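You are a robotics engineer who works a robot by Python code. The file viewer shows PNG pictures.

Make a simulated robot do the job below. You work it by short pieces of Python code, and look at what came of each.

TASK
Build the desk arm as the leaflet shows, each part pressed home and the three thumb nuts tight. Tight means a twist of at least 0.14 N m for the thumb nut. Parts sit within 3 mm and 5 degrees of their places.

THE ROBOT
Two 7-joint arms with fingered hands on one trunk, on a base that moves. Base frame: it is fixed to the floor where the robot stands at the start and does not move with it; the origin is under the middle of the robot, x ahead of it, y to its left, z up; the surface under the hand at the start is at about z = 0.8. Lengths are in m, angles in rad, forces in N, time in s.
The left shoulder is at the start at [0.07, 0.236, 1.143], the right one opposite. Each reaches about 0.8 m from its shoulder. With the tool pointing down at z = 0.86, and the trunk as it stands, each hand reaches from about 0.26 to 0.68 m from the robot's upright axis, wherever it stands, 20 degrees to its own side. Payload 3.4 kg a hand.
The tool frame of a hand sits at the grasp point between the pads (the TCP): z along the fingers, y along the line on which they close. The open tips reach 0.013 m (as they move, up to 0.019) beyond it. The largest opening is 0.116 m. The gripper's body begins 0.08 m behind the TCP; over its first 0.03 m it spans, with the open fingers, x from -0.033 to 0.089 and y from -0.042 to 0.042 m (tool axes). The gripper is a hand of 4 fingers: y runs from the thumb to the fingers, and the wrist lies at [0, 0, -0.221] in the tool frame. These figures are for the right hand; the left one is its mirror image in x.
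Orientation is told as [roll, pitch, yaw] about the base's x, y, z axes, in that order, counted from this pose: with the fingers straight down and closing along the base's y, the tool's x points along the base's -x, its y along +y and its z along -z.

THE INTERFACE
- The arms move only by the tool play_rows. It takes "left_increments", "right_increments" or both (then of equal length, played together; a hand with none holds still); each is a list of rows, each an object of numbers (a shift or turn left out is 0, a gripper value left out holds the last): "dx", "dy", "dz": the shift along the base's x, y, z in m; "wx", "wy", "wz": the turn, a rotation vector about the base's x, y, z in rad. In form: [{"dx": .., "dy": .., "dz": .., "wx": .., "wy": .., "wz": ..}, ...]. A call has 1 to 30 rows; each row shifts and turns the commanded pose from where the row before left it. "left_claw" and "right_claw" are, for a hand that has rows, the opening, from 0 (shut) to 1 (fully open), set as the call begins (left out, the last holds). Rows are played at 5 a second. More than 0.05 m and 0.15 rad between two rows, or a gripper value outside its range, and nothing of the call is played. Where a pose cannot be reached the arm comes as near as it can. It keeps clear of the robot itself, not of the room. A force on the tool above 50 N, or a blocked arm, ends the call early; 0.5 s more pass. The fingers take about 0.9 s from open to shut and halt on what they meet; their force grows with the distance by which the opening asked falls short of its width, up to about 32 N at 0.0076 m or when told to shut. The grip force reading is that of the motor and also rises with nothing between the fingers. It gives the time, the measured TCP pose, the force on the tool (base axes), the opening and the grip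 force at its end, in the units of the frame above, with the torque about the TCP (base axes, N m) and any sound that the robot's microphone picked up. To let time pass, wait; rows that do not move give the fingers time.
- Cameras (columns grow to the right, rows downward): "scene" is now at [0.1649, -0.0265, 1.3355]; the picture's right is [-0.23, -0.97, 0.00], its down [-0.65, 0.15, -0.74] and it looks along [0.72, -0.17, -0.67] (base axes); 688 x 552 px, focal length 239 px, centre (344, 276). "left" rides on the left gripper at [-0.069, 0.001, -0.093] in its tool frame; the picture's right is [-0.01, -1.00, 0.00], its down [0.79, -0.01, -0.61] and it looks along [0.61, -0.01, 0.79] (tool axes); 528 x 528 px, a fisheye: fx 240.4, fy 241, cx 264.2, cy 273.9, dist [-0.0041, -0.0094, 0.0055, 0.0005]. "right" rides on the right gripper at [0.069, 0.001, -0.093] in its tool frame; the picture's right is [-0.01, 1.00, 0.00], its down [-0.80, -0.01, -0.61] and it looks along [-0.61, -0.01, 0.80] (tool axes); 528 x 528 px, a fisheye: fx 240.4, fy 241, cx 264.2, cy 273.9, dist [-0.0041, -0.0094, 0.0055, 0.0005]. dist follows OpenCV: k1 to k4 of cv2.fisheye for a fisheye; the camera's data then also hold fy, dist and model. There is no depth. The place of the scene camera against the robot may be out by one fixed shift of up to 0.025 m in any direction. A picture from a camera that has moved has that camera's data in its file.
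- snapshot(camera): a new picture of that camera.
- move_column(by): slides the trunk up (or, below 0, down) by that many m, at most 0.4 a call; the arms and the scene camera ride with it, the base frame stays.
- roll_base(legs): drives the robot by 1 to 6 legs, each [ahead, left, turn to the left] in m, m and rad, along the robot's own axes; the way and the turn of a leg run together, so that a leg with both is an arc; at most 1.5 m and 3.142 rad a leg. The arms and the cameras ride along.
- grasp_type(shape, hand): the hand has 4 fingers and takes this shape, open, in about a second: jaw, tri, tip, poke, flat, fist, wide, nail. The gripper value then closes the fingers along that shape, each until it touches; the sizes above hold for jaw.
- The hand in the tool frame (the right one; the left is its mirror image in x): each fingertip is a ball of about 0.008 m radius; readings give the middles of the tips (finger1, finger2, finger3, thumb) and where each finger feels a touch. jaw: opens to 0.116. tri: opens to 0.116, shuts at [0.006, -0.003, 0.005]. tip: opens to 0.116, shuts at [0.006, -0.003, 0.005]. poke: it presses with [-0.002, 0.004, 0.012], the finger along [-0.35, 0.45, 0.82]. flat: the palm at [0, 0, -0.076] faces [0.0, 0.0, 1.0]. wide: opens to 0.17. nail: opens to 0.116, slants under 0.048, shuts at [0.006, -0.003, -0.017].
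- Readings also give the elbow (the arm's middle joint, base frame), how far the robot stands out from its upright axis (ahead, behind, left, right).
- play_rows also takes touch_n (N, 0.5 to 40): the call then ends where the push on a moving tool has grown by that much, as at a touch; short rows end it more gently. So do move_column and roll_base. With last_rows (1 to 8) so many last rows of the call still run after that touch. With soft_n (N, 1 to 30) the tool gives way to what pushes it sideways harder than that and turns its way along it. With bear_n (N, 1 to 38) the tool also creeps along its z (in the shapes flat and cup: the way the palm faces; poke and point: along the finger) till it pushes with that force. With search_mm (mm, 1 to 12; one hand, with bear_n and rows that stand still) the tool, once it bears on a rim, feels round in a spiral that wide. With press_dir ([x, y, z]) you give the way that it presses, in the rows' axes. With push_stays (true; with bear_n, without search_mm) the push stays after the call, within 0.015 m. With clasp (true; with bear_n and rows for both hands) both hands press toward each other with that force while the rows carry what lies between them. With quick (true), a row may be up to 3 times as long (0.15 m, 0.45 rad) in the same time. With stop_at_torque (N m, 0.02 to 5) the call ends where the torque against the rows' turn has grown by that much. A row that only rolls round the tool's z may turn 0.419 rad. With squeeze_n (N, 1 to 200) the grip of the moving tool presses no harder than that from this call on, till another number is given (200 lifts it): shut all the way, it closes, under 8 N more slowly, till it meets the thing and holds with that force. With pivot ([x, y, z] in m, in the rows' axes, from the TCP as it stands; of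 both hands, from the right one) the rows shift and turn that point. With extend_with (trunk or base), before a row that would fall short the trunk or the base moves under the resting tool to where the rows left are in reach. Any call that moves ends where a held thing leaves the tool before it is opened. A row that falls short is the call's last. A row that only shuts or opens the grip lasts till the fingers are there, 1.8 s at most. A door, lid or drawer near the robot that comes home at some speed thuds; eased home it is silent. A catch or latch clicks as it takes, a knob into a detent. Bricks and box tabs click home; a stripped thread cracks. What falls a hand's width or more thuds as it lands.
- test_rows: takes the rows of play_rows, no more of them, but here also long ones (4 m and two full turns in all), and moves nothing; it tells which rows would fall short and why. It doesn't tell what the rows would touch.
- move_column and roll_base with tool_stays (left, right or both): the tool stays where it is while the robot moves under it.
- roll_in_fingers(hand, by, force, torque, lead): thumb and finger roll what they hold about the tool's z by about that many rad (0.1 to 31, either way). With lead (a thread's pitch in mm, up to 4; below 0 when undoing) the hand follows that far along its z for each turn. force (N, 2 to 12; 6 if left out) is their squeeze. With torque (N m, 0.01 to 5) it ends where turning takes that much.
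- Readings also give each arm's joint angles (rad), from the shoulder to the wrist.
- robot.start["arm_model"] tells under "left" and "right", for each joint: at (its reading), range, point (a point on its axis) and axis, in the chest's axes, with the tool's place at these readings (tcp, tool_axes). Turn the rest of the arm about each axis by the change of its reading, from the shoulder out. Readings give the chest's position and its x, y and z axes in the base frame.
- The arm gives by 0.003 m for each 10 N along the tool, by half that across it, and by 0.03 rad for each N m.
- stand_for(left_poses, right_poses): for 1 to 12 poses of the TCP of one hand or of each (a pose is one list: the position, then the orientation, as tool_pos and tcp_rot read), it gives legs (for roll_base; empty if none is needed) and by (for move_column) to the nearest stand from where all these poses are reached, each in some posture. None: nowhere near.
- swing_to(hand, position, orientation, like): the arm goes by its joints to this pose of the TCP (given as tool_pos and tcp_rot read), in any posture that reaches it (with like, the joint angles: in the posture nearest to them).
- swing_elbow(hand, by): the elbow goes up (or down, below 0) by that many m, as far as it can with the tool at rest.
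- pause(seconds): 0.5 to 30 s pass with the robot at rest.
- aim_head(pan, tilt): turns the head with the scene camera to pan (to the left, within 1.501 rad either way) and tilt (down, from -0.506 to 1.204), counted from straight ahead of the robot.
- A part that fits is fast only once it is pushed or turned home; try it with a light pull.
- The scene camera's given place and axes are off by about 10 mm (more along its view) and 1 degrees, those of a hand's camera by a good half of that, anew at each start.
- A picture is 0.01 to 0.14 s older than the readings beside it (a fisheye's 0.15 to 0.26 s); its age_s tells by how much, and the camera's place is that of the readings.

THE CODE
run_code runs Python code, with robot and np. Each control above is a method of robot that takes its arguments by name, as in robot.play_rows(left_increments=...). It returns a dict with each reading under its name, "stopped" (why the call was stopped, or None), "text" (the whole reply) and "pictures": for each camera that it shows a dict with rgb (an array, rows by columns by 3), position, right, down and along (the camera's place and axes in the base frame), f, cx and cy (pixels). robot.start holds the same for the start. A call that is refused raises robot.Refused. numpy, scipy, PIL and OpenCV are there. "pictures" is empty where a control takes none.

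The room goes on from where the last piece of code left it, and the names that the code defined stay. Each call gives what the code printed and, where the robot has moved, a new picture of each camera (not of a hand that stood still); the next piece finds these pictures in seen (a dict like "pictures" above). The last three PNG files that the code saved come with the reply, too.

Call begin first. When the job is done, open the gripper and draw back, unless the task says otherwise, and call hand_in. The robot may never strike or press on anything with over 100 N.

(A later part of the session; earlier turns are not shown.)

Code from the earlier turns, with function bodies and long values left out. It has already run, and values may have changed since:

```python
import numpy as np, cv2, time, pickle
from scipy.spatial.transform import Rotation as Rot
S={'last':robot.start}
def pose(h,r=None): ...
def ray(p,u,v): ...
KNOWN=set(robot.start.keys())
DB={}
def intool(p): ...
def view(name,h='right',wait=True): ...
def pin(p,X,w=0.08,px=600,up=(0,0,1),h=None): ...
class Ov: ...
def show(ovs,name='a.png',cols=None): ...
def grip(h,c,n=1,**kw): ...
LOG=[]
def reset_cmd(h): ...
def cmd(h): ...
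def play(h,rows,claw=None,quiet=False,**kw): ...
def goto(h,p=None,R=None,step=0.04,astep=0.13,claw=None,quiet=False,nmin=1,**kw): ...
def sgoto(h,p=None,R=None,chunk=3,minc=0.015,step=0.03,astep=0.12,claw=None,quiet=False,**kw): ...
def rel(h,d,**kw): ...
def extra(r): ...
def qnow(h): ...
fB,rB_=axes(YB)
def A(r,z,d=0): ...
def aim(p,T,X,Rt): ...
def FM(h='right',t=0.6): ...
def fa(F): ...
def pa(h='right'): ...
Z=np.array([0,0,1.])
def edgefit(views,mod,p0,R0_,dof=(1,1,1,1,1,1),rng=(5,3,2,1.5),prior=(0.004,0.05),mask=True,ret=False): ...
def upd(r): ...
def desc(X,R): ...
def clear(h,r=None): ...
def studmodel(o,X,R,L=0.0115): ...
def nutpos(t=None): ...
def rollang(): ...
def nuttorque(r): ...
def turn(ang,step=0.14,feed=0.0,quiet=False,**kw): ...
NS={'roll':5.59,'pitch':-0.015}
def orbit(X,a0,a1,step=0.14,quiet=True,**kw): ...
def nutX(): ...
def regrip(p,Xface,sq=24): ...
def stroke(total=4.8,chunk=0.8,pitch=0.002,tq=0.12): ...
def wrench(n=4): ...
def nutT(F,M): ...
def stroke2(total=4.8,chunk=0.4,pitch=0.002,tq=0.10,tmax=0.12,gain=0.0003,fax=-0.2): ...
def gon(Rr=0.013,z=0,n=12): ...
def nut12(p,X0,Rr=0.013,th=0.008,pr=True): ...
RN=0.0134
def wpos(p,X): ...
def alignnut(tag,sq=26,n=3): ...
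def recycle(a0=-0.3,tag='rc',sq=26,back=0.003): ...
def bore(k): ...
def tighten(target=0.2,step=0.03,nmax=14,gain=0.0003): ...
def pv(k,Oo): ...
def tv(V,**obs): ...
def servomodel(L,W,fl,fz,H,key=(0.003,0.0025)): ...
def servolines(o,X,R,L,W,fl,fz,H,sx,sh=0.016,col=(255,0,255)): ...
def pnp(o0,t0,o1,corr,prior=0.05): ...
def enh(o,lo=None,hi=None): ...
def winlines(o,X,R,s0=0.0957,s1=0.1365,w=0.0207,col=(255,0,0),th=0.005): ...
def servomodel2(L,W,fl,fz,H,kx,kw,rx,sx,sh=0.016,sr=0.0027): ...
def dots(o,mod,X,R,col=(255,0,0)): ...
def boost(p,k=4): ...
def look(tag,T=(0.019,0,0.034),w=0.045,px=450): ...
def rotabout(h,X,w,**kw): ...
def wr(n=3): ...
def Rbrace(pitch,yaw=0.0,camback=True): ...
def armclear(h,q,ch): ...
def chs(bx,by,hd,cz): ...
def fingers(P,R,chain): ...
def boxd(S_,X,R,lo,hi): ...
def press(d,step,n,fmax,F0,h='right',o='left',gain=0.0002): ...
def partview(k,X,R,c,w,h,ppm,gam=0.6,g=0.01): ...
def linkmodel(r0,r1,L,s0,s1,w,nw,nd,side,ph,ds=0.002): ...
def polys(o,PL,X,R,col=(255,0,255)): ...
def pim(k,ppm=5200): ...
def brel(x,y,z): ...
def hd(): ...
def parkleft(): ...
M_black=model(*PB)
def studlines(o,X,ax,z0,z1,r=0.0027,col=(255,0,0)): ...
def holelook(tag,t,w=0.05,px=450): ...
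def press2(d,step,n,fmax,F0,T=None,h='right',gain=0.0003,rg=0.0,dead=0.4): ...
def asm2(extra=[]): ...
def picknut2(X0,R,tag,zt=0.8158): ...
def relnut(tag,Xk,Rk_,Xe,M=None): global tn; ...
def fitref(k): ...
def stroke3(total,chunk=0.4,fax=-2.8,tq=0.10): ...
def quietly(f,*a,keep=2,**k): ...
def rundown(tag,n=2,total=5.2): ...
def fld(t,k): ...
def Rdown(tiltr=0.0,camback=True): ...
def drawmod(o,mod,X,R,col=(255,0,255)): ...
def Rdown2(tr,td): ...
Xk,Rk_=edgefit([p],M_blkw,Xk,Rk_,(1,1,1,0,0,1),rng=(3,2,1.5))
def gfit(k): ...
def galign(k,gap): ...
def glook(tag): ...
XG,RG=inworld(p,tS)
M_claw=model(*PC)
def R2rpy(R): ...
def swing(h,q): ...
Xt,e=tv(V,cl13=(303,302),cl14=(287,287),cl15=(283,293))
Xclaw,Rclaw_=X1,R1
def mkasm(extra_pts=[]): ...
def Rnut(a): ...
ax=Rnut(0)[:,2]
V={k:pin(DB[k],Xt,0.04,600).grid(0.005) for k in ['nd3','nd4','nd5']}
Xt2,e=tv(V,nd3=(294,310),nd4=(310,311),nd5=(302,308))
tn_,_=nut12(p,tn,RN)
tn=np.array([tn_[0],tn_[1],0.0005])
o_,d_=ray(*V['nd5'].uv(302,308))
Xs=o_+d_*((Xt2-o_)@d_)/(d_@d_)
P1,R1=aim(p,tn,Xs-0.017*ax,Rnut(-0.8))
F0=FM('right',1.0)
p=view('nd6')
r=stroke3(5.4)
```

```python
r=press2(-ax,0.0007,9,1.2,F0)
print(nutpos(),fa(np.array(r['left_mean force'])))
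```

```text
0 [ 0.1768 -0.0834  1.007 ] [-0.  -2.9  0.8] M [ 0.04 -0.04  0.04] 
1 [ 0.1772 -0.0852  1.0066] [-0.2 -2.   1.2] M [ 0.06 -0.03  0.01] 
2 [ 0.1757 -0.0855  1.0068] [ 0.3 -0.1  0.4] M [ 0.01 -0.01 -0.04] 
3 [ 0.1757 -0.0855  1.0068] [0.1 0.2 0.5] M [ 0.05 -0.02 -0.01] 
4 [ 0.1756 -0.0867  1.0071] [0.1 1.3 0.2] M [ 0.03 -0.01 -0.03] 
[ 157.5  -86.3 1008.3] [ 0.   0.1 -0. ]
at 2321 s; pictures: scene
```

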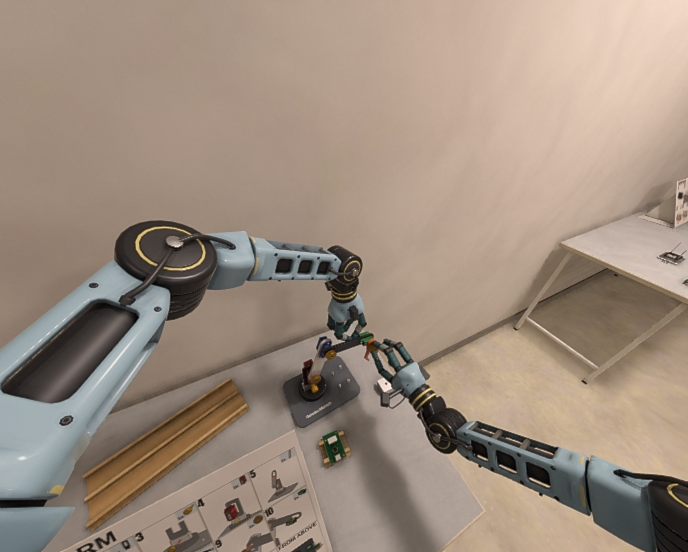

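```python
rel('right',0.0008*ax,quiet=True)
tn=np.array([0.0187,0.0002,0.0012])
def rundown2(tag,n=1,total=5.2,a0=-0.7):
    for i in range(n):
        recycle(a0,tag=tag)
        r=quietly(stroke2,total,pitch=0.0012,keep=5)
        if r['stopped'] or NS['roll']<a0+total-0.2: return True
    return False
print(rundown2('ne',2));print(qnow('right'))
```

```text
err [-0.74  1.1   3.  ] world [ 158.1  -86.2 1008.6] phase 24.0
err [-0.33  0.48 -0.21] world [ 157.2  -86.8 1008.7] phase 23.6
err [ 0.45 -0.53  0.07] world [ 157.7  -86.5 1008.1] phase 24.2
grip [ 158.1  -86.1 1008.9] [ 0. -0. -0.] 0.0158 25.7 [[0.0194, 0.0119, 0.0037], None, None, [0.0199, -0.0128, 0.0026]]
roll 2.90 [ 156.2  -84.6 1006.8] Ft [-0.1  1.  -0.4] T -0.050 w 0.0159 [[19.4, 12.3, 3.4], [18.3, -13.8, 2.5]]  
roll 3.30 [ 157.9  -85.4 1007.1] Ft [-0.1  0.6 -0.5] T -0.021 w 0.0159 [[19.5, 11.8, 4.4], [19.0, -12.8, 3.3]]  
roll 3.70 [ 155.9  -85.1 1007.2] Ft [-1.4  0.5 -0.4] T -0.002 w 0.0159 [[19.1, 11.6, 4.0], [18.6, -13.3, 2.4]]  
roll 4.10 [ 158.2  -84.6 1007.6] Ft [-0.9  0.5 -0.9] T -0.041 w 0.0159 [[19.3, 11.1, 3.6], [18.2, -12.7, 3.2]]  
roll 4.50 [ 156.5  -84.  1007.8] Ft [-1.7  1.  -0.7] T -0.051 w 0.0158 [[19.3, 11.1, 4.1], [18.0, -13.7, 2.1]]
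err [-0.59  1.5   1.77] world [ 158.1  -85.9 1008.3] phase 19.8
err [ 0.67 -0.17  0.21] world [ 156.9  -86.  1008.9] phase 20.8
err [-0.81 -0.13  0.3 ] world [ 159.1  -85.8 1008.9] phase 20.3
grip [ 158.5  -84.4 1009.1] [-0.2  0.1  0. ] 0.0162 20.8 [[0.0187, 0.0128, 0.0039], None, None, [0.0202, -0.0126, 0.0035]]
roll 2.90 [ 156.9  -83.1 1007.6] Ft [ 0.6  0.6 -0.3] T 0.019 w 0.0151 [[17.4, 13.4, 4.7], [18.2, -11.9, 3.4]]  
roll 3.29 [ 158.   -84.1 1006.6] Ft [0.6 1.4 0.3] T -0.006 w 0.0151 [[17.2, 13.5, 4.3], [19.1, -13.4, 4.6]]  
roll 3.70 [ 157.8  -85.3 1006.9] Ft [1.2 0.9 0.5] T -0.040 w 0.015 [[16.1, 12.3, 4.7], [19.8, -12.0, 3.4]]  
roll 4.09 [ 157.9  -84.4 1007.4] Ft [-0.8  0.3 -0.1] T -0.026 w 0.0151 [[18.2, 12.2, 3.2], [19.9, -14.6, 3.9]]  
roll 4.50 [ 158.8  -83.8 1007.5] Ft [-0.4  0.3 -0.1] T -0.008 w 0.015 [[18.3, 11.7, 3.8], [19.8, -14.5, 4.1]]
False
[ 0.915  0.466 -1.815  1.333 -1.576 -0.731  2.492]
at 2399 s; pictures: scene, right
```

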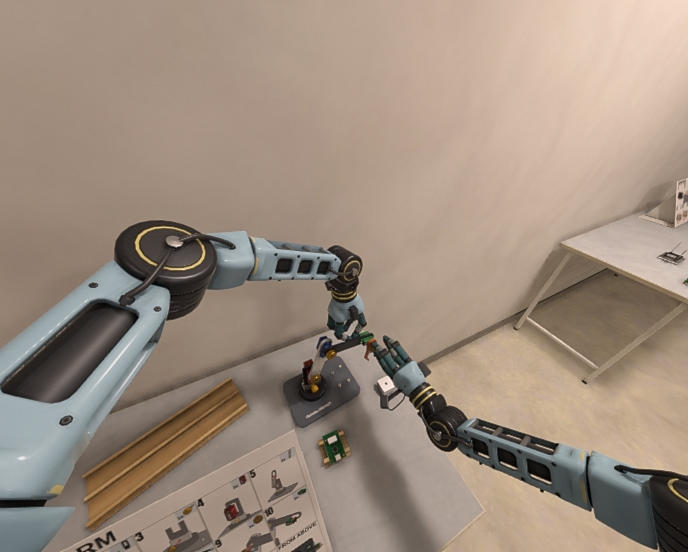

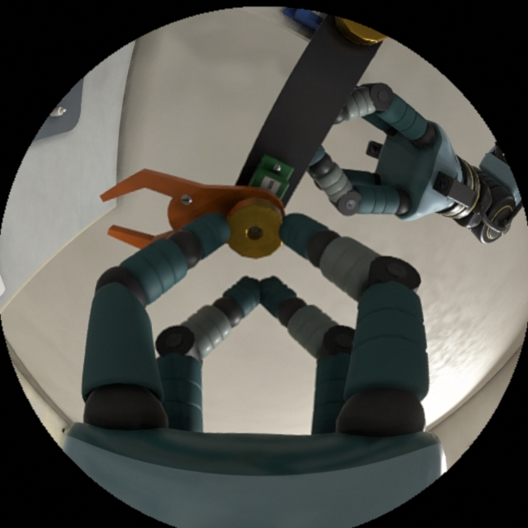

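```python
print(rundown2('ne',3));print(qnow('right'),NS)
p=view('ne1');X_,R_=nut12(p,tn,RN)
show([pin(intool(p),tn,0.06,700,up=(1,0,0))])
```

```text
err [0.28 0.91 1.57] world [ 159.   -85.  1008.8] phase 25.5
err [-0.56  0.24 -0.12] world [ 159.4  -85.1 1006.9] phase 25.0
err [ 0.88 -0.01  0.15] world [ 158.1  -84.2 1008. ] phase 24.8
grip [ 156.5  -84.6 1010.2] [-0.3  0.1  0.2] 0.0143 25.6 [[0.0173, 0.0138, 0.0038], None, None, [0.0172, -0.0122, 0.0033]]
roll 1.30 [ 161.   -85.4 1013.2] Ft [2.  0.9 0.8] T -0.007 w 0.0141 [[17.6, 10.5, 3.0], [17.8, -11.5, 3.1]]  
roll 1.70 [ 162.6  -83.2 1012.2] Ft [0.6 2.1 0.2] T -0.046 w 0.0123 [[15.5, 11.5, 2.9], [17.0, -10.0, 2.7]]  
roll 2.10 [ 165.2  -84.8 1010.4] Ft [ 5.3  2.4 -0.9] T -0.068 w 0.0 [[13.6, 5.3, 5.3], [14.7, -2.8, 5.3]]  
roll 2.50 [ 163.4  -84.4 1009.4] Ft [ 7.5  1.9 -3.7] T -0.046 w 0.0 []  
roll 2.70 [ 165.1  -85.4 1007.5] Ft [ 3.6  0.4 -0.6] T -0.038 w 0.0 [] stopped in row 4 (right hand): the held thing left the tool; the commanded pose is now the measured one
True
[ 0.922  0.485 -1.815  1.442 -1.464 -0.73   0.548] {'roll': 2.6971294657970293, 'pitch': np.float64(-0.036), 'yaw': -0.028}
nut12 [17.79  2.47  0.68] phase 10.5 5] deg n 12 / 80 med px 0.17
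at 2431 s; pictures: scene, right, a.png
```

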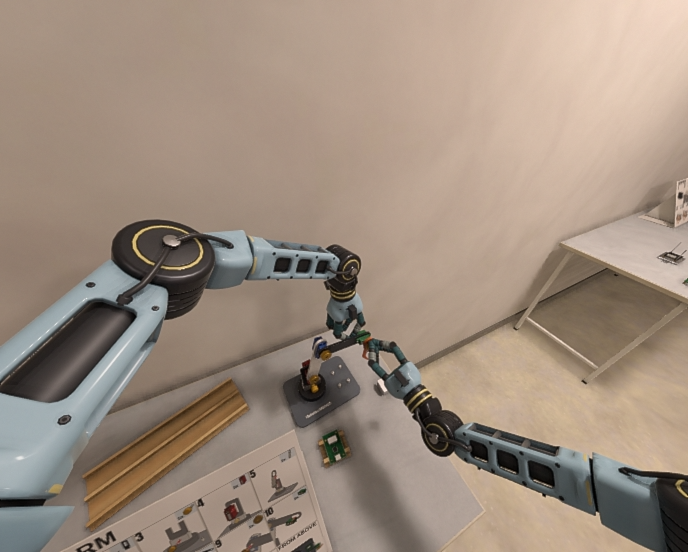

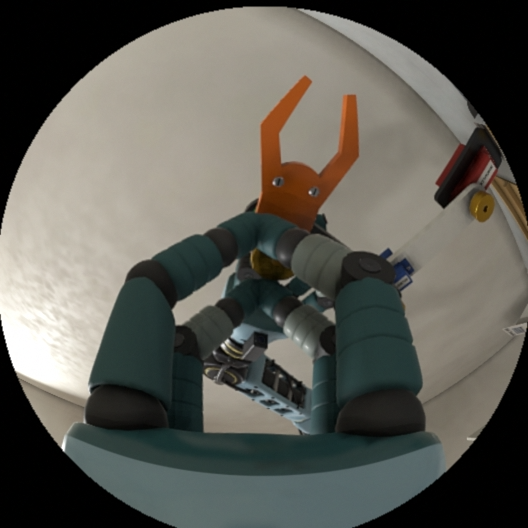

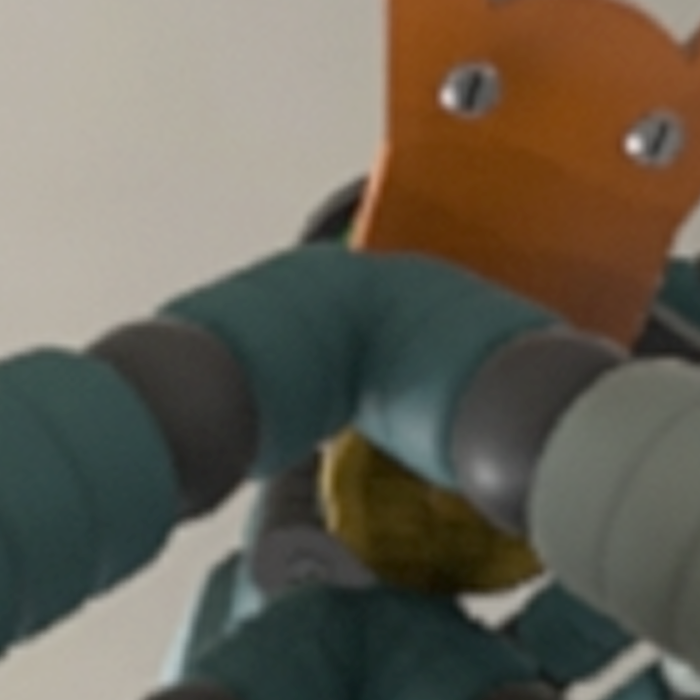

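```python
F=FM('right',1.0);Fl=FM('left',0.5);print(fa(F),fa(Fl),S['last'].get('right_touch'),S['last']['right_fingertips'])
for i in range(14):
    Fp=F-(F@ax)*ax;n=np.linalg.norm(Fp)
    if n<0.7: break
    r=play('right',[dict(zip(['dx','dy','dz'],map(float,Fp/n*0.0012)))]+[{}]*3,quiet=True);F=np.array(r['right_mean force'])
    print(nutpos(),fa(F),fa(np.array(r['left_mean force'])),r.get('right_touch'))
```

```text
[ 2.3 -0.6 -1.9] [-2.7  1.5  0.4] None [[0.0187, 0.0036, 0.0028], [-0.0195, 0.0037, 0.0053], [-0.0189, -0.0016, 0.0041], [0.0201, -0.0019, 0.0026]]
[ 164.5  -85.1 1006.9] [ 1.7 -0.9 -0.6] [-1.7  1.1  0. ] None
[ 165.3  -85.5 1004.5] [ 0.8 -0.7 -1. ] [-1.   0.6 -0.1] None
[ 167.6  -83.1 1005.1] [ 0.2 -0.6 -0.1] [-0.   0.8 -0.3] None
at 2436 s; pictures: scene
```

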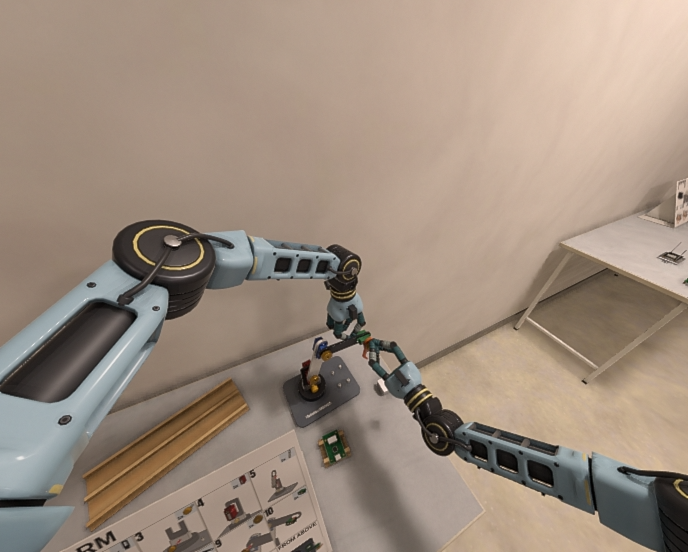

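```python
dn=0.77*rB_-0.64*Z
for i in range(6):
    r=play('right',[dict(zip(['dx','dy','dz'],map(float,dn*0.0012)))]+[{}]*3,quiet=True);F=np.array(r['right_mean force'])
    print(nutpos(),fa(F),fa(np.array(r['left_mean force'])),r.get('right_touch'))
    if F@dn<-0.8: break
r=grip('right',0.36,n=6,quiet=True);print(fa(np.array(r['right_mean force'])),fa(np.array(r['left_mean force'])))
r=rel('right',-0.025*ax,step=0.004,touch_n=2)
orbit(Xt2-0.035*ax-0.02*Rnut(0.0)[:,0],NS['roll'],0.0)
p=view('ne2');X1,R1=edgefit([p],M_black,Xk,Rk_,(1,1,1,0,0,1));print(desc(X1,R1))
X1,R1=edgefit([p],M_claw,Xclaw,Rclaw_,(1,1,1,0,0,1));print(desc(X1,R1))
show([pin(p,Xt2,0.09,800).grid(0.005)])
```

```text
[ 166.6  -86.1 1003.9] [-0.2 -2.   0.5] [ 0.5  2.  -1.1] None
[ 167.3  -84.4 1004.4] [-0.3 -2.2  1. ] [ 0.9  2.1 -0.4] None
[17.6 -5.6 13.2] [-3.   1.2  0.4]
t=2441.2 right p=[0.5807, -0.2175, 1.0341] rpy=[-1.701, -1.127, 1.629] F=[-7.5, -21.6, 14.2] M=[0.14, -0.03, -0.03] w=0.0477 g=0.2 stop=stopped in row 2 (right hand): the force on the tool changed by as much as was asked; the commanded pose now lies on the row's line, as far along as the tool got right_touch: [[0.0137, 0.0439, 0.008], [-0.0119, 0.041, 0.0061], -, -] | right zturn: [2.269, -3.665]
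fit dx [ 1.3  -1.52 -0.42] mm rot [0. 0. 2.] deg n 155 / 252 med px 0.44
r=41.6 d=-52.5 z=1036.6 roll=104.23 pitch_up=-1.10 yaw_left=2.15
fit dx [ 3.08 -2.49  0.34] mm rot [0.   0.   0.19] deg n 131 / 196 med px 0.35
r=160.2 d=-67.1 z=1006.1 roll=173.05 pitch_up=-1.90 yaw_left=1.19
at 2445 s; hardest force stop 51 N; pictures: scene, right, a.png
```

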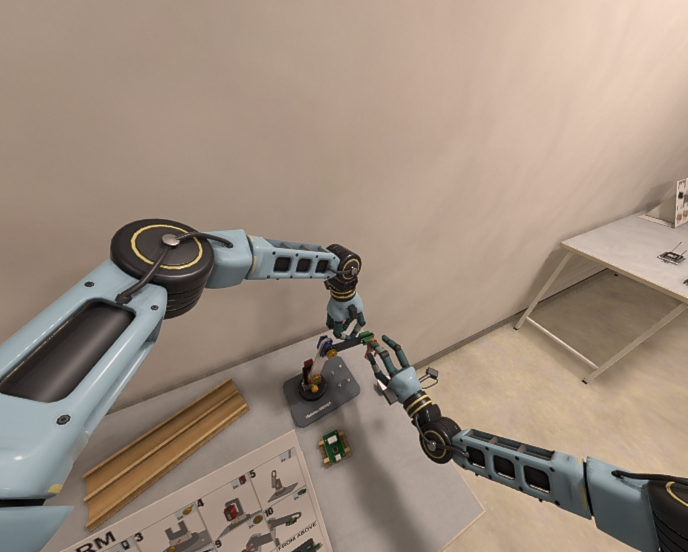

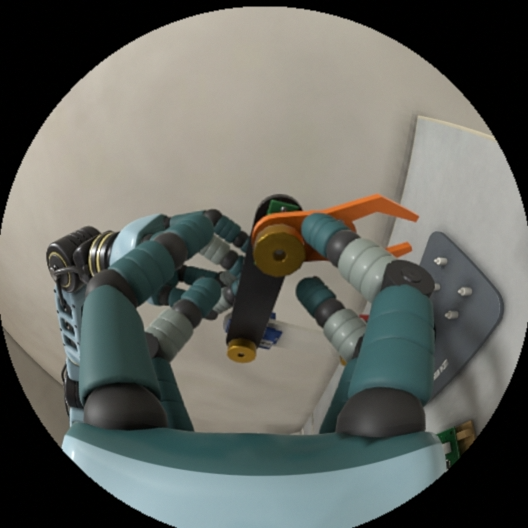

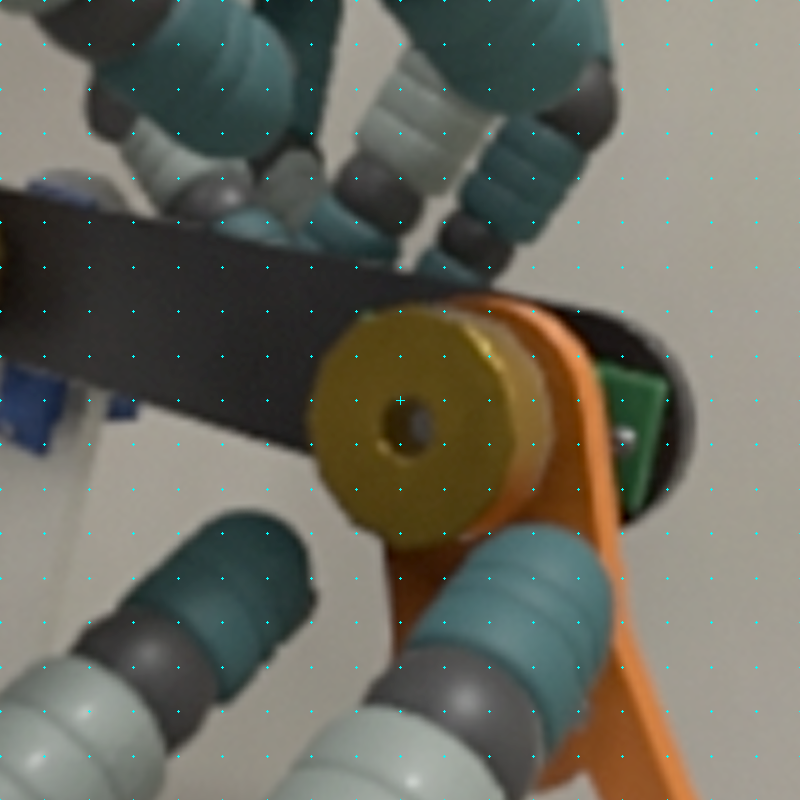

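```python
keys=['time','right_tool_pos','right_tcp_rot','right_wrist_force','right_moment','right_gripper_width','right_grip_force','right_touch','right_fingertips','left_wrist_force','left_tool_pos','left_touch','right_joint angles','heard']
for t_ in LOG[-6:]:
    print(' | '.join(l.replace('right_','') for l in t_.split('\n') if l.split(':')[0] in keys or l.split(':')[0] not in KNOWN));print()
print(NS,cmd('right'),pose('right'))
```

```text
time: 2436.5 | left_tool_pos: [0.6597, -0.1491, 1.0278] | left_wrist_force: [1.9, -1.6, -1.5] | left_mean force: [1.98, -0.58, -1.06] | tool_pos: [0.5857, -0.193, 1.0208] | tcp_rot: [-1.645, -1.12, 1.608] | wrist_force: [-1.5, 0.4, -0.1] | mean force: [-1.97, 0.25, 0.49] | moment: [0.01, -0.02, 0.07] | gripper_width: 0.0 | grip_force: 25.5 | fingertips: [[0.0187, 0.0036, 0.0028], [-0.0195, 0.0037, 0.0053], [-0.0189, -0.0016, 0.0041], [0.0201, -0.0019, 0.0026]] | joint angles: [0.922, 0.482, -1.819, 1.426, -1.477, -0.728, 0.565] | right joints allow a turn about the tool's z of: [2.443, -3.665]

time: 2437.4 | left_tool_pos: [0.6597, -0.1492, 1.0279] | left_wrist_force: [1.7, -0.6, -0.4] | left_mean force: [2.03, -0.95, -0.43] | tool_pos: [0.5874, -0.1938, 1.0213] | tcp_rot: [-1.645, -1.12, 1.608] | wrist_force: [-2.2, 0.6, 0.8] | mean force: [-2.2, 0.35, 1.02] | moment: [0.03, 0.03, 0.03] | gripper_width: 0.0 | grip_force: 25.9 | fingertips: [[0.0187, 0.0036, 0.0028], [-0.0195, 0.0037, 0.0053], [-0.0189, -0.0016, 0.0041], [0.0201, -0.0019, 0.0026]] | joint angles: [0.922, 0.48, -1.819, 1.421, -1.482, -0.73, 0.572] | right joints allow a turn about the tool's z of: [2.443, -3.665]

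time: 2440.2 | left_tool_pos: [0.6569, -0.1493, 1.0289] | left_wrist_force: [2.1, 5.7, 0.9] | left_mean force: [1.28, 2.99, 0.44] | tool_pos: [0.5816, -0.2089, 1.0275] | tcp_rot: [-1.674, -1.123, 1.617] | wrist_force: [-10.1, -27.7, 20.6] | mean force: [-6.18, -17.4, 13.19] | moment: [0.18, 0.09, -0.05] | gripper_width: 0.0408 | grip_force: 0.1 | fingertips: [[0.0183, 0.0267, 0.0047], [-0.0194, 0.0258, 0.0042], [-0.019, -0.0291, 0.005], [0.0176, -0.0289, 0.0049]] | touch: [[0.0132, 0.0311, 0.0056], [-0.0121, 0.0297, 0.0053], -, -] | joint angles: [0.932, 0.496, -1.81, 1.426, -1.471, -0.73, 0.571] | right joints allow a turn about the tool's z of: [2.443, -3.665]

time: 2441.2 | left_tool_pos: [0.6582, -0.1485, 1.0306] | left_wrist_force: [1.6, 2.1, 2.4] | tool_pos: [0.5807, -0.2175, 1.0341] | tcp_rot: [-1.701, -1.127, 1.629] | wrist_force: [-7.5, -21.6, 14.2] | moment: [0.14, -0.03, -0.03] | gripper_width: 0.0477 | grip_force: 0.2 | fingertips: [[0.02, 0.0382, 0.0049], [-0.0192, 0.0382, 0.0051], [-0.019, -0.0291, 0.005], [0.0176, -0.0289, 0.0049]] | touch: [[0.0137, 0.0439, 0.008], [-0.0119, 0.041, 0.0061], -, -] | joint angles: [0.937, 0.515, -1.801, 1.436, -1.477, -0.733, 0.583] | right joints allow a turn about the tool's z of: [2.269, -3.665] | stopped in row 2 (right hand): the force on the tool changed by as much as was asked; the commanded pose now lies on the row's line, as far along as the tool got

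time: 2443.8 | left_tool_pos: [0.6569, -0.1454, 1.0302] | left_wrist_force: [1.3, 0.7, 0.8] | tool_pos: [0.5769, -0.1933, 1.0208] | tcp_rot: [-1.64, 0.018, 1.497] | wrist_force: [-1.2, 0.9, -4.1] | moment: [0.0, -0.25, -0.04] | gripper_width: 0.0493 | grip_force: 0.1 | fingertips: [[0.0194, 0.0387, 0.0064], [-0.0192, 0.0475, 0.0051], [-0.0189, -0.0279, 0.0058], [0.0181, -0.027, 0.0047]] | joint angles: [0.911, 0.471, -1.843, 1.415, -1.452, -0.808, -0.595] | right joints allow a turn about the tool's z of: [3.491, -2.443] | stopped in row 10 (right hand): the force on the tool passed its limit at 51 N (the readings are from after the stop); the commanded pose is now the measured one

time: 2444.7 | left_tool_pos: [0.6597, -0.1473, 1.0277] | left_wrist_force: [-0.1, -0.9, -0.4] | left_mean force: [-0.01, -0.18, -0.04] | tool_pos: [0.5817, -0.1916, 1.0158] | tcp_rot: [-1.636, 0.003, 1.5] | wrist_force: [0.6, 0.7, 0.1] | mean force: [-0.03, 0.2, 0.3] | moment: [0.04, 0.0, -0.02] | gripper_width: 0.0382 | grip_force: 0.0 | fingertips: [[0.0189, 0.0278, 0.005], [-0.0186, 0.0279, 0.0047], [-0.0184, -0.0271, 0.0044], [0.0181, -0.027, 0.0047]] | joint angles: [0.906, 0.466, -1.843, 1.414, -1.456, -0.812, -0.581]

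{'roll': 0.0, 'pitch': np.float64(-0.036), 'yaw': -0.028} (array([ 0.5769, -0.1933,  1.0208]), array([[-0.0737,  0.0676,  0.995 ],
       [-0.9971, -0.023 , -0.0723],
       [ 0.018 , -0.9974,  0.0691]])) (array([ 0.5817, -0.1916,  1.0158]), array([[-0.0707,  0.0648,  0.9954],
       [-0.9975, -0.0076, -0.0704],
       [ 0.003 , -0.9979,  0.0652]]))
at 2445 s; pictures: none, as the robot has not moved
```

```python
reset_cmd('right');reset_cmd('left')
print(np.round(FM('right'),2),np.round(FM('left'),2))
r=rel('right',-0.03*ax,step=0.003,touch_n=1.5);assert not r['stopped']
NS['roll']=1.57
r=orbit(Xt2-0.05*ax-0.02*Rnut(0.0)[:,0],1.57,0.0);assert not r['stopped']
p=view('ne3')
r=goto('right',A(0.09,0.97,-0.125),step=0.02,quiet=True);p=view('ne4')
r=goto('right',A(0.04,0.93,-0.125),step=0.02,quiet=True);p=view('ne5')
vs=[DB[k] for k in ['ne3','ne4','ne5']]
X1,R1=edgefit(vs,M_black,Xk,Rk_);print('black',desc(X1,R1))
X2,R2=edgefit(vs,M_claw,Xclaw,Rclaw_);print('claw',desc(X2,R2))
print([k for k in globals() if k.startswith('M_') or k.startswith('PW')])
show([Ov(DB[k],A(0.08,0.94,-0.05),rB_,-Z,0.26,0.30,2500,0.6).grid(0.02) for k in ['ne3','ne4','ne5']])
```

```text
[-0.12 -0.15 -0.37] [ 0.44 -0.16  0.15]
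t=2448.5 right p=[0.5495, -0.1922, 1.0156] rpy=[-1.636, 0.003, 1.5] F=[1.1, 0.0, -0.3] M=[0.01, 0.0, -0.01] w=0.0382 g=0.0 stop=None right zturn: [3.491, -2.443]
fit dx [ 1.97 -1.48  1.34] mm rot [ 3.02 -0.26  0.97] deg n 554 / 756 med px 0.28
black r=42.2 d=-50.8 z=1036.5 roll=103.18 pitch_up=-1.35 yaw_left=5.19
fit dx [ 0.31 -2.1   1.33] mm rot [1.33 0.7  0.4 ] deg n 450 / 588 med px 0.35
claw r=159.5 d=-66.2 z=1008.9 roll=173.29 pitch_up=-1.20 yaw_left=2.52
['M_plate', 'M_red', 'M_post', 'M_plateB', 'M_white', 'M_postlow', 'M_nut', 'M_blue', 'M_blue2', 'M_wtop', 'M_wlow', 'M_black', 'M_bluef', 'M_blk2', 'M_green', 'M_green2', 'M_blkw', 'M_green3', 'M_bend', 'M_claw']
at 2456 s; pictures: scene, right, a.png
```

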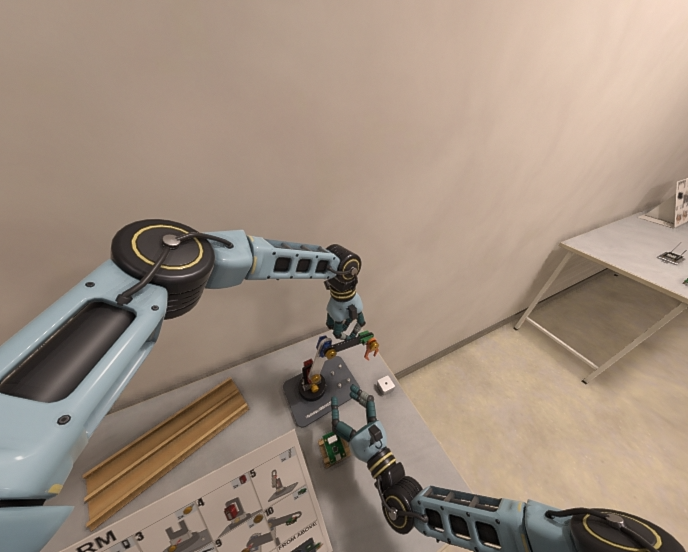

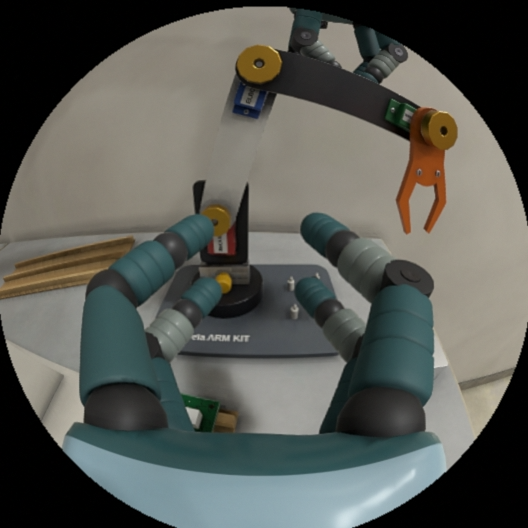

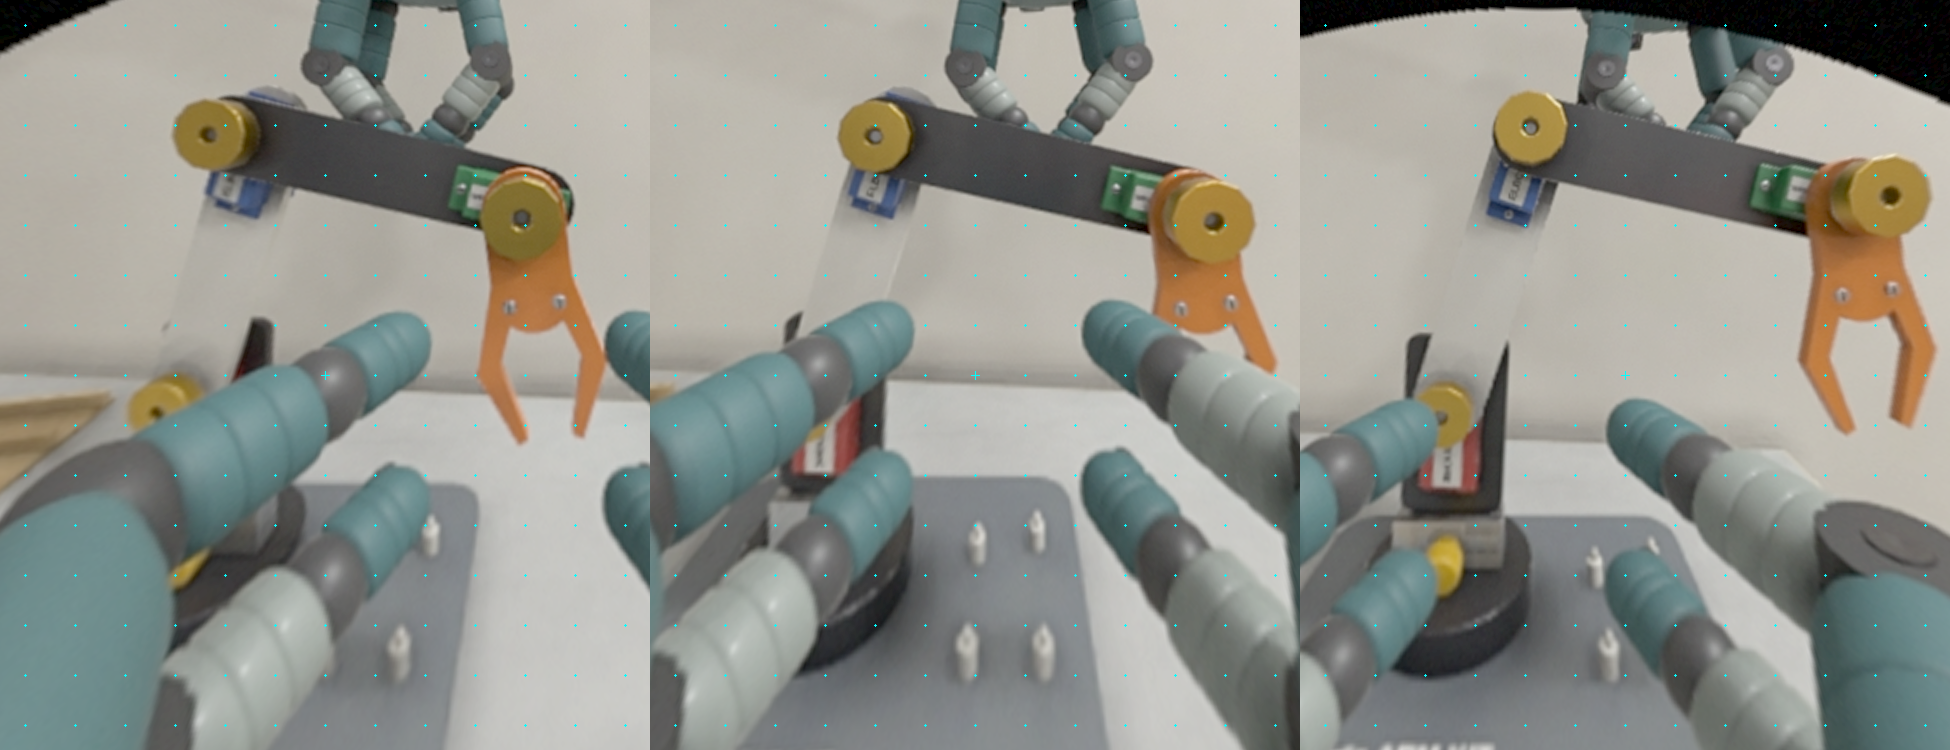

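```python
Xclaw,Rclaw_=X2,R2
def alignnut2(tag,sq=26,n=4):
    for it in range(n):
        p=view(tag+'a');X,R=nut12(p,tn,RN,pr=False);e=X-tn;ph=np.degrees(Rot.from_matrix(R).as_rotvec()[2])%30
        print('err',np.round(e*1000,2),'world',wpos(p,X),'phase',round(ph,1))
        assert np.linalg.norm(e)<0.012
        if np.linalg.norm(e[:2])<0.00045 and abs(e[2])<0.0008 and abs(ph-15)<2.5: break
        k=1.0 if it==0 else 0.7
        cp,cR=cmd('right');da=np.radians(ph-15)*k;Rn=cR@Rot.from_euler('z',da).as_matrix();NS['roll']+=da
        r=goto('right',cp+cR@(tn+k*e)-Rn@tn,Rn,quiet=True,touch_n=3,step=0.004);assert not r['stopped']
    r=grip('right',0.0,n=7,squeeze_n=sq,quiet=True); print('grip',nutpos(),fa(np.array(r['right_mean force'])),r['right_gripper_width'],r['right_grip_force'],r.get('right_touch'),r['right_fingertips'])
    p=view(tag+'b');nut12(p,tn,RN);return p
def stroke4(total,chunk=0.3,pitch=0.0012,tq=0.10,tmax=0.11,gain=0.0002,fax=-0.2):
    done=0;lat=np.zeros(3);w0=S['last']['right_gripper_width'];acc=np.zeros(3)
    while done<total-1e-6:
        a0=rollang();p,R=cmd('right');ax=R[:,2];n=max(1,int(np.ceil(chunk/0.1)))
        rows=[dict(zip(['dx','dy','dz','wx','wy','wz'],map(float,np.r_[(ax*pitch*chunk/(2*np.pi)+lat)/n,ax*chunk/n]))) for i in range(n)]+[{}]*3
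        r=play('right',rows,quiet=True,pivot=[float(x) for x in R@tn],stop_at_torque=tq)
        da=(rollang()-a0+1)%(2*np.pi)-1;NS['roll']+=da;done+=chunk
        F=np.array(r.get('right_mean force',r['right_wrist_force']));T=nutT(F,np.array(r['right_moment']));R=pose('right')[1]
        tch=[np.round(np.array(t)*1000,1).tolist() for t in r.get('right_touch',[]) if t is not None]
        print('roll %.2f'%NS['roll'],nutpos(),'Ft',np.round(R.T@F,1),'T %.3f'%T,'w',r['right_gripper_width'],tch,r['stopped'] or '', 'REACH' if 'out of reach' in r['text'] else '')
        if r['stopped'] or -T>tmax or 'out of reach' in r['text']: return 'torque/stop'
        if r['right_gripper_width']<w0-0.0009 or np.linalg.norm(F)>3: return 'slide'
        Fl=F-(F@ax)*ax;l=np.clip(gain*Fl,-0.0004,0.0004)*(np.linalg.norm(Fl)>0.8)
        if np.linalg.norm(acc+l)>0.0015: l=l*0
        acc+=l;lat=l+ax*np.clip(gain*(F@ax-fax),-0.0005,0.0007)*(abs(F@ax-fax)>0.5)
    return 'free'
Xn=A(0.1595,1.0085,-0.084)
grip('right',0.32,n=2,quiet=True)
r=goto('right',Xn-0.05*ax-Rnut(0.0)@tn,Rnut(0.0),step=0.02,quiet=True);assert not r['stopped']
r=orbit(Xn-0.016*ax,0.0,-0.5);assert not r['stopped']
p=view('nf0');X,R=nut12(p,tn+[0,0,0.016],RN);print(wpos(p,X))
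r=rel('right',p['fR']@(X-tn-[0,0,0.003]),step=0.003,touch_n=2,quiet=True);assert not r['stopped']
p=alignnut2('nf')
show([pin(intool(DB[k]),tn,0.06,600,up=(1,0,0)) for k in ['nf0','nfa','nfb']])
```

```text
nut12 [20.37 -1.12 17.3 ] phase 2.0 7] deg n 65 / 80 med px 0.11
[ 158.7  -83.4 1008.8]
err [ 0.25 -0.01  3.29] world [ 157.6  -83.8 1009.1] phase 2.8
err [ 0.55 -0.12 -0.25] world [ 158.4  -83.6 1009.3] phase 15.7
err [-0.43 -0.01  0.09] world [ 158.7  -84.  1009.8] phase 15.1
grip [ 157.7  -83.9 1010.4] [-0.1 -0.2  0.3] 0.0142 12.1 [[0.0154, 0.0126, 0.0051], None, None, [0.0165, -0.0137, 0.004]] [[0.0183, 0.0183, 0.0048], [-0.019, 0.0058, 0.0046], [-0.019, -0.005, 0.0037], [0.0197, -0.0186, 0.0036]]
nut12 [17.37  0.14  0.15] phase 14.1 4] deg n 61 / 80 med px 0.07
at 2468 s; pictures: scene, right, a.png
```

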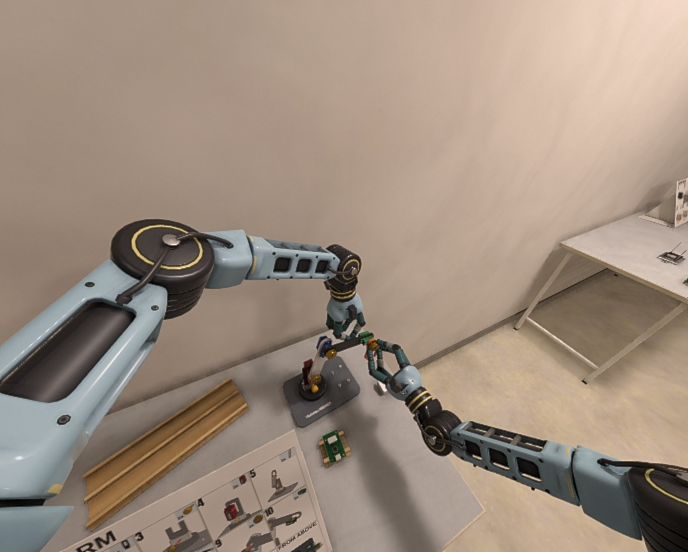

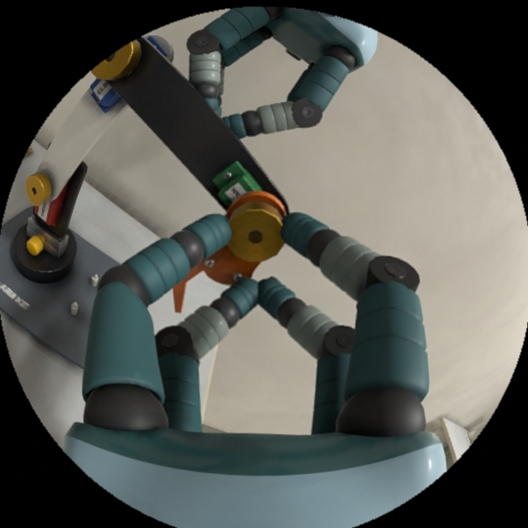

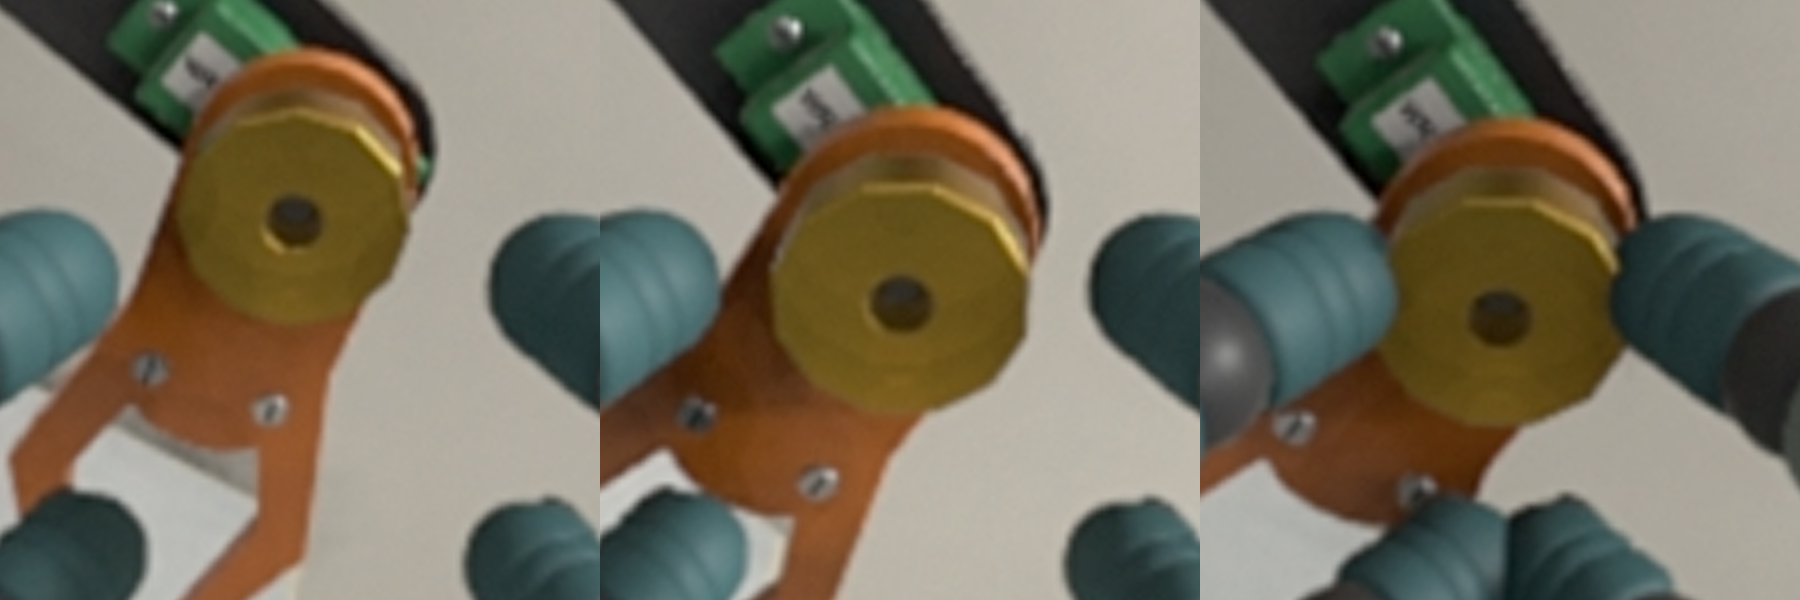

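```python
r=upd(robot.pause(seconds=0.5));print(r['right_gripper_width'],r['right_grip_force'],r.get('right_touch'),r['right_fingertips'],r['right_mean force'])
grip('right',0.32,n=4,quiet=True)
tn=np.array([0.0197,0.0002,0.0010])
p=alignnut2('nf')
r=upd(robot.pause(seconds=0.5));print(r['right_gripper_width'],r['right_grip_force'],r.get('right_touch'),r['right_fingertips'],r['right_mean force'])
```

```text
0.0141 11.1 [[0.0155, 0.0132, 0.0044], None, None, [0.017, -0.0138, 0.0038]] [[0.0183, 0.0183, 0.0048], [-0.019, 0.0058, 0.0046], [-0.019, -0.005, 0.0037], [0.0197, -0.0186, 0.0036]] [0.67, 0.24, 0.48]
err [-1.77  0.1   0.16] world [ 159.   -84.1 1009.7] phase 14.3
err [-0.35 -0.15  0.77] world [ 158.5  -84.3 1009.6] phase 15.1
grip [ 156.4  -82.5 1009.3] [-0.4  0.3  0.4] 0.0151 26.4 [[0.0171, 0.0121, 0.0041], None, None, [0.017, -0.0117, 0.0029]] [[0.0189, 0.0162, 0.0032], [-0.0196, 0.0059, 0.0032], [-0.0187, -0.0042, 0.0028], [0.0198, -0.017, 0.0028]]
nut12 [15.02  0.36 -0.69] phase 16.8 75] deg n 56 / 80 med px 0.1
0.0147 26.2 [[0.0166, 0.0114, 0.0036], None, None, [0.0181, -0.0123, 0.0032]] [[0.0189, 0.0162, 0.0032], [-0.0196, 0.0059, 0.0032], [-0.0187, -0.0042, 0.0028], [0.0185, -0.0156, 0.0025]] [0.95, 1.73, 2.37]
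at 2475 s; pictures: scene
```

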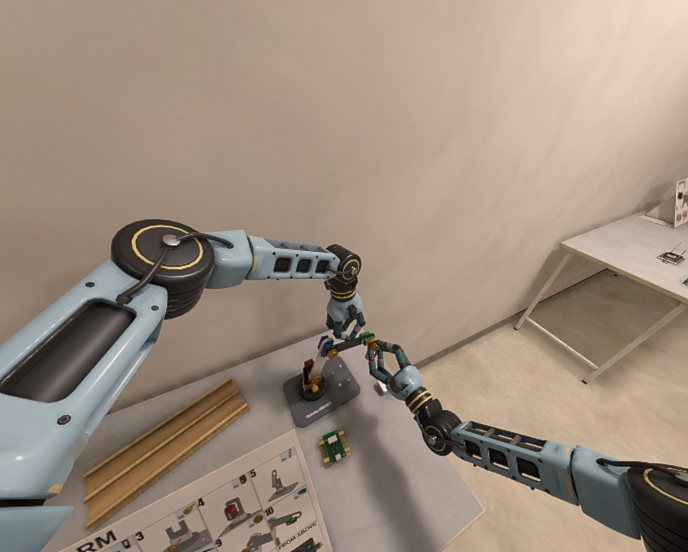

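```python
r=grip('right',0.32,n=4,quiet=True);print(r['right_mean force'],nutpos())
p=view('nfc');X,R=nut12(p,tn,RN);print(wpos(p,X))
for k in ['nfa','nfb','nfc']:
    p=DB[k];X,R=nut12(p,tn,RN,pr=False);print(k,np.round(X*1000,1),wpos(p,X),'TCP',np.round(p['tp'],4),np.round(p['fp'],4))
    X2,R2=edgefit([p],M_black,Xk,Rk_,(1,1,0,0,0,1));print('   black',desc(X2,R2))
for k in ['nbc','e1','e3','nac','nn13','nn15']:
    try: X,R=nut12(DB[k],np.array([0.019,0,0.0005]),RN)
    except Exception as e: print(k,e)
show([pin(intool(DB[k]),tn,0.10,650,up=(1,0,0)).grid(0.005) for k in ['nfa','nfb','nfc']])
```

```text
[0.24, 0.69, 0.4] [ 158.3  -83.7 1008.8]
nut12 [18.53  0.39  1.34] phase 15.4 3] deg n 70 / 80 med px 0.13
[ 159.7  -84.3 1007.5]
nfa [19.3  0.   1.8] [ 158.5  -84.3 1009.6] TCP [ 0.5875 -0.205   0.9944] [ 0.5877 -0.2057  0.995 ]
fit dx [ 0.17 -3.24  0.  ] mm rot [0.   0.   1.23] deg n 140 / 252 med px 0.3
   black r=40.9 d=-52.2 z=1038.5 roll=103.45 pitch_up=-1.07 yaw_left=2.16
nfb [15.   0.4 -0.7] [ 161.   -85.1 1005.8] TCP [ 0.5903 -0.204   0.994 ] [ 0.5893 -0.2051  0.9943]
fit dx [-1.19 -2.37  0.  ] mm rot [0.   0.   2.22] deg n 142 / 252 med px 0.35
   black r=39.4 d=-52.2 z=1038.0 roll=104.45 pitch_up=-1.11 yaw_left=2.15
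nfc [18.5  0.4  1.3] [ 159.7  -84.3 1007.5] TCP [ 0.5891 -0.2055  0.9938] [ 0.5881 -0.2061  0.9933]
fit dx [ 2.44 -2.3   0.  ] mm rot [0.   0.   1.72] deg n 142 / 252 med px 0.28
   black r=42.9 d=-52.1 z=1037.1 roll=103.94 pitch_up=-1.09 yaw_left=2.16
nut12 [18.78  1.15  0.78] phase 16.3 8] deg n 57 / 80 med px 0.09
nut12 [18.69 -0.1   0.51] phase 21.7 8] deg n 57 / 80 med px 0.05
nut12 [19.43  0.67 -0.25] phase 21.7 9] deg n 55 / 80 med px 0.07
nut12 [20.14  0.67  0.28] phase 22.9 5] deg n 55 / 80 med px 0.06
nut12 [26.42 -0.23  0.05] phase 28.6 8] deg n 41 / 80 med px 0.07
nut12 [20.95  0.92  1.22] phase 2.1 7] deg n 59 / 80 med px 0.31
at 2477 s; pictures: scene, right, a.png
```

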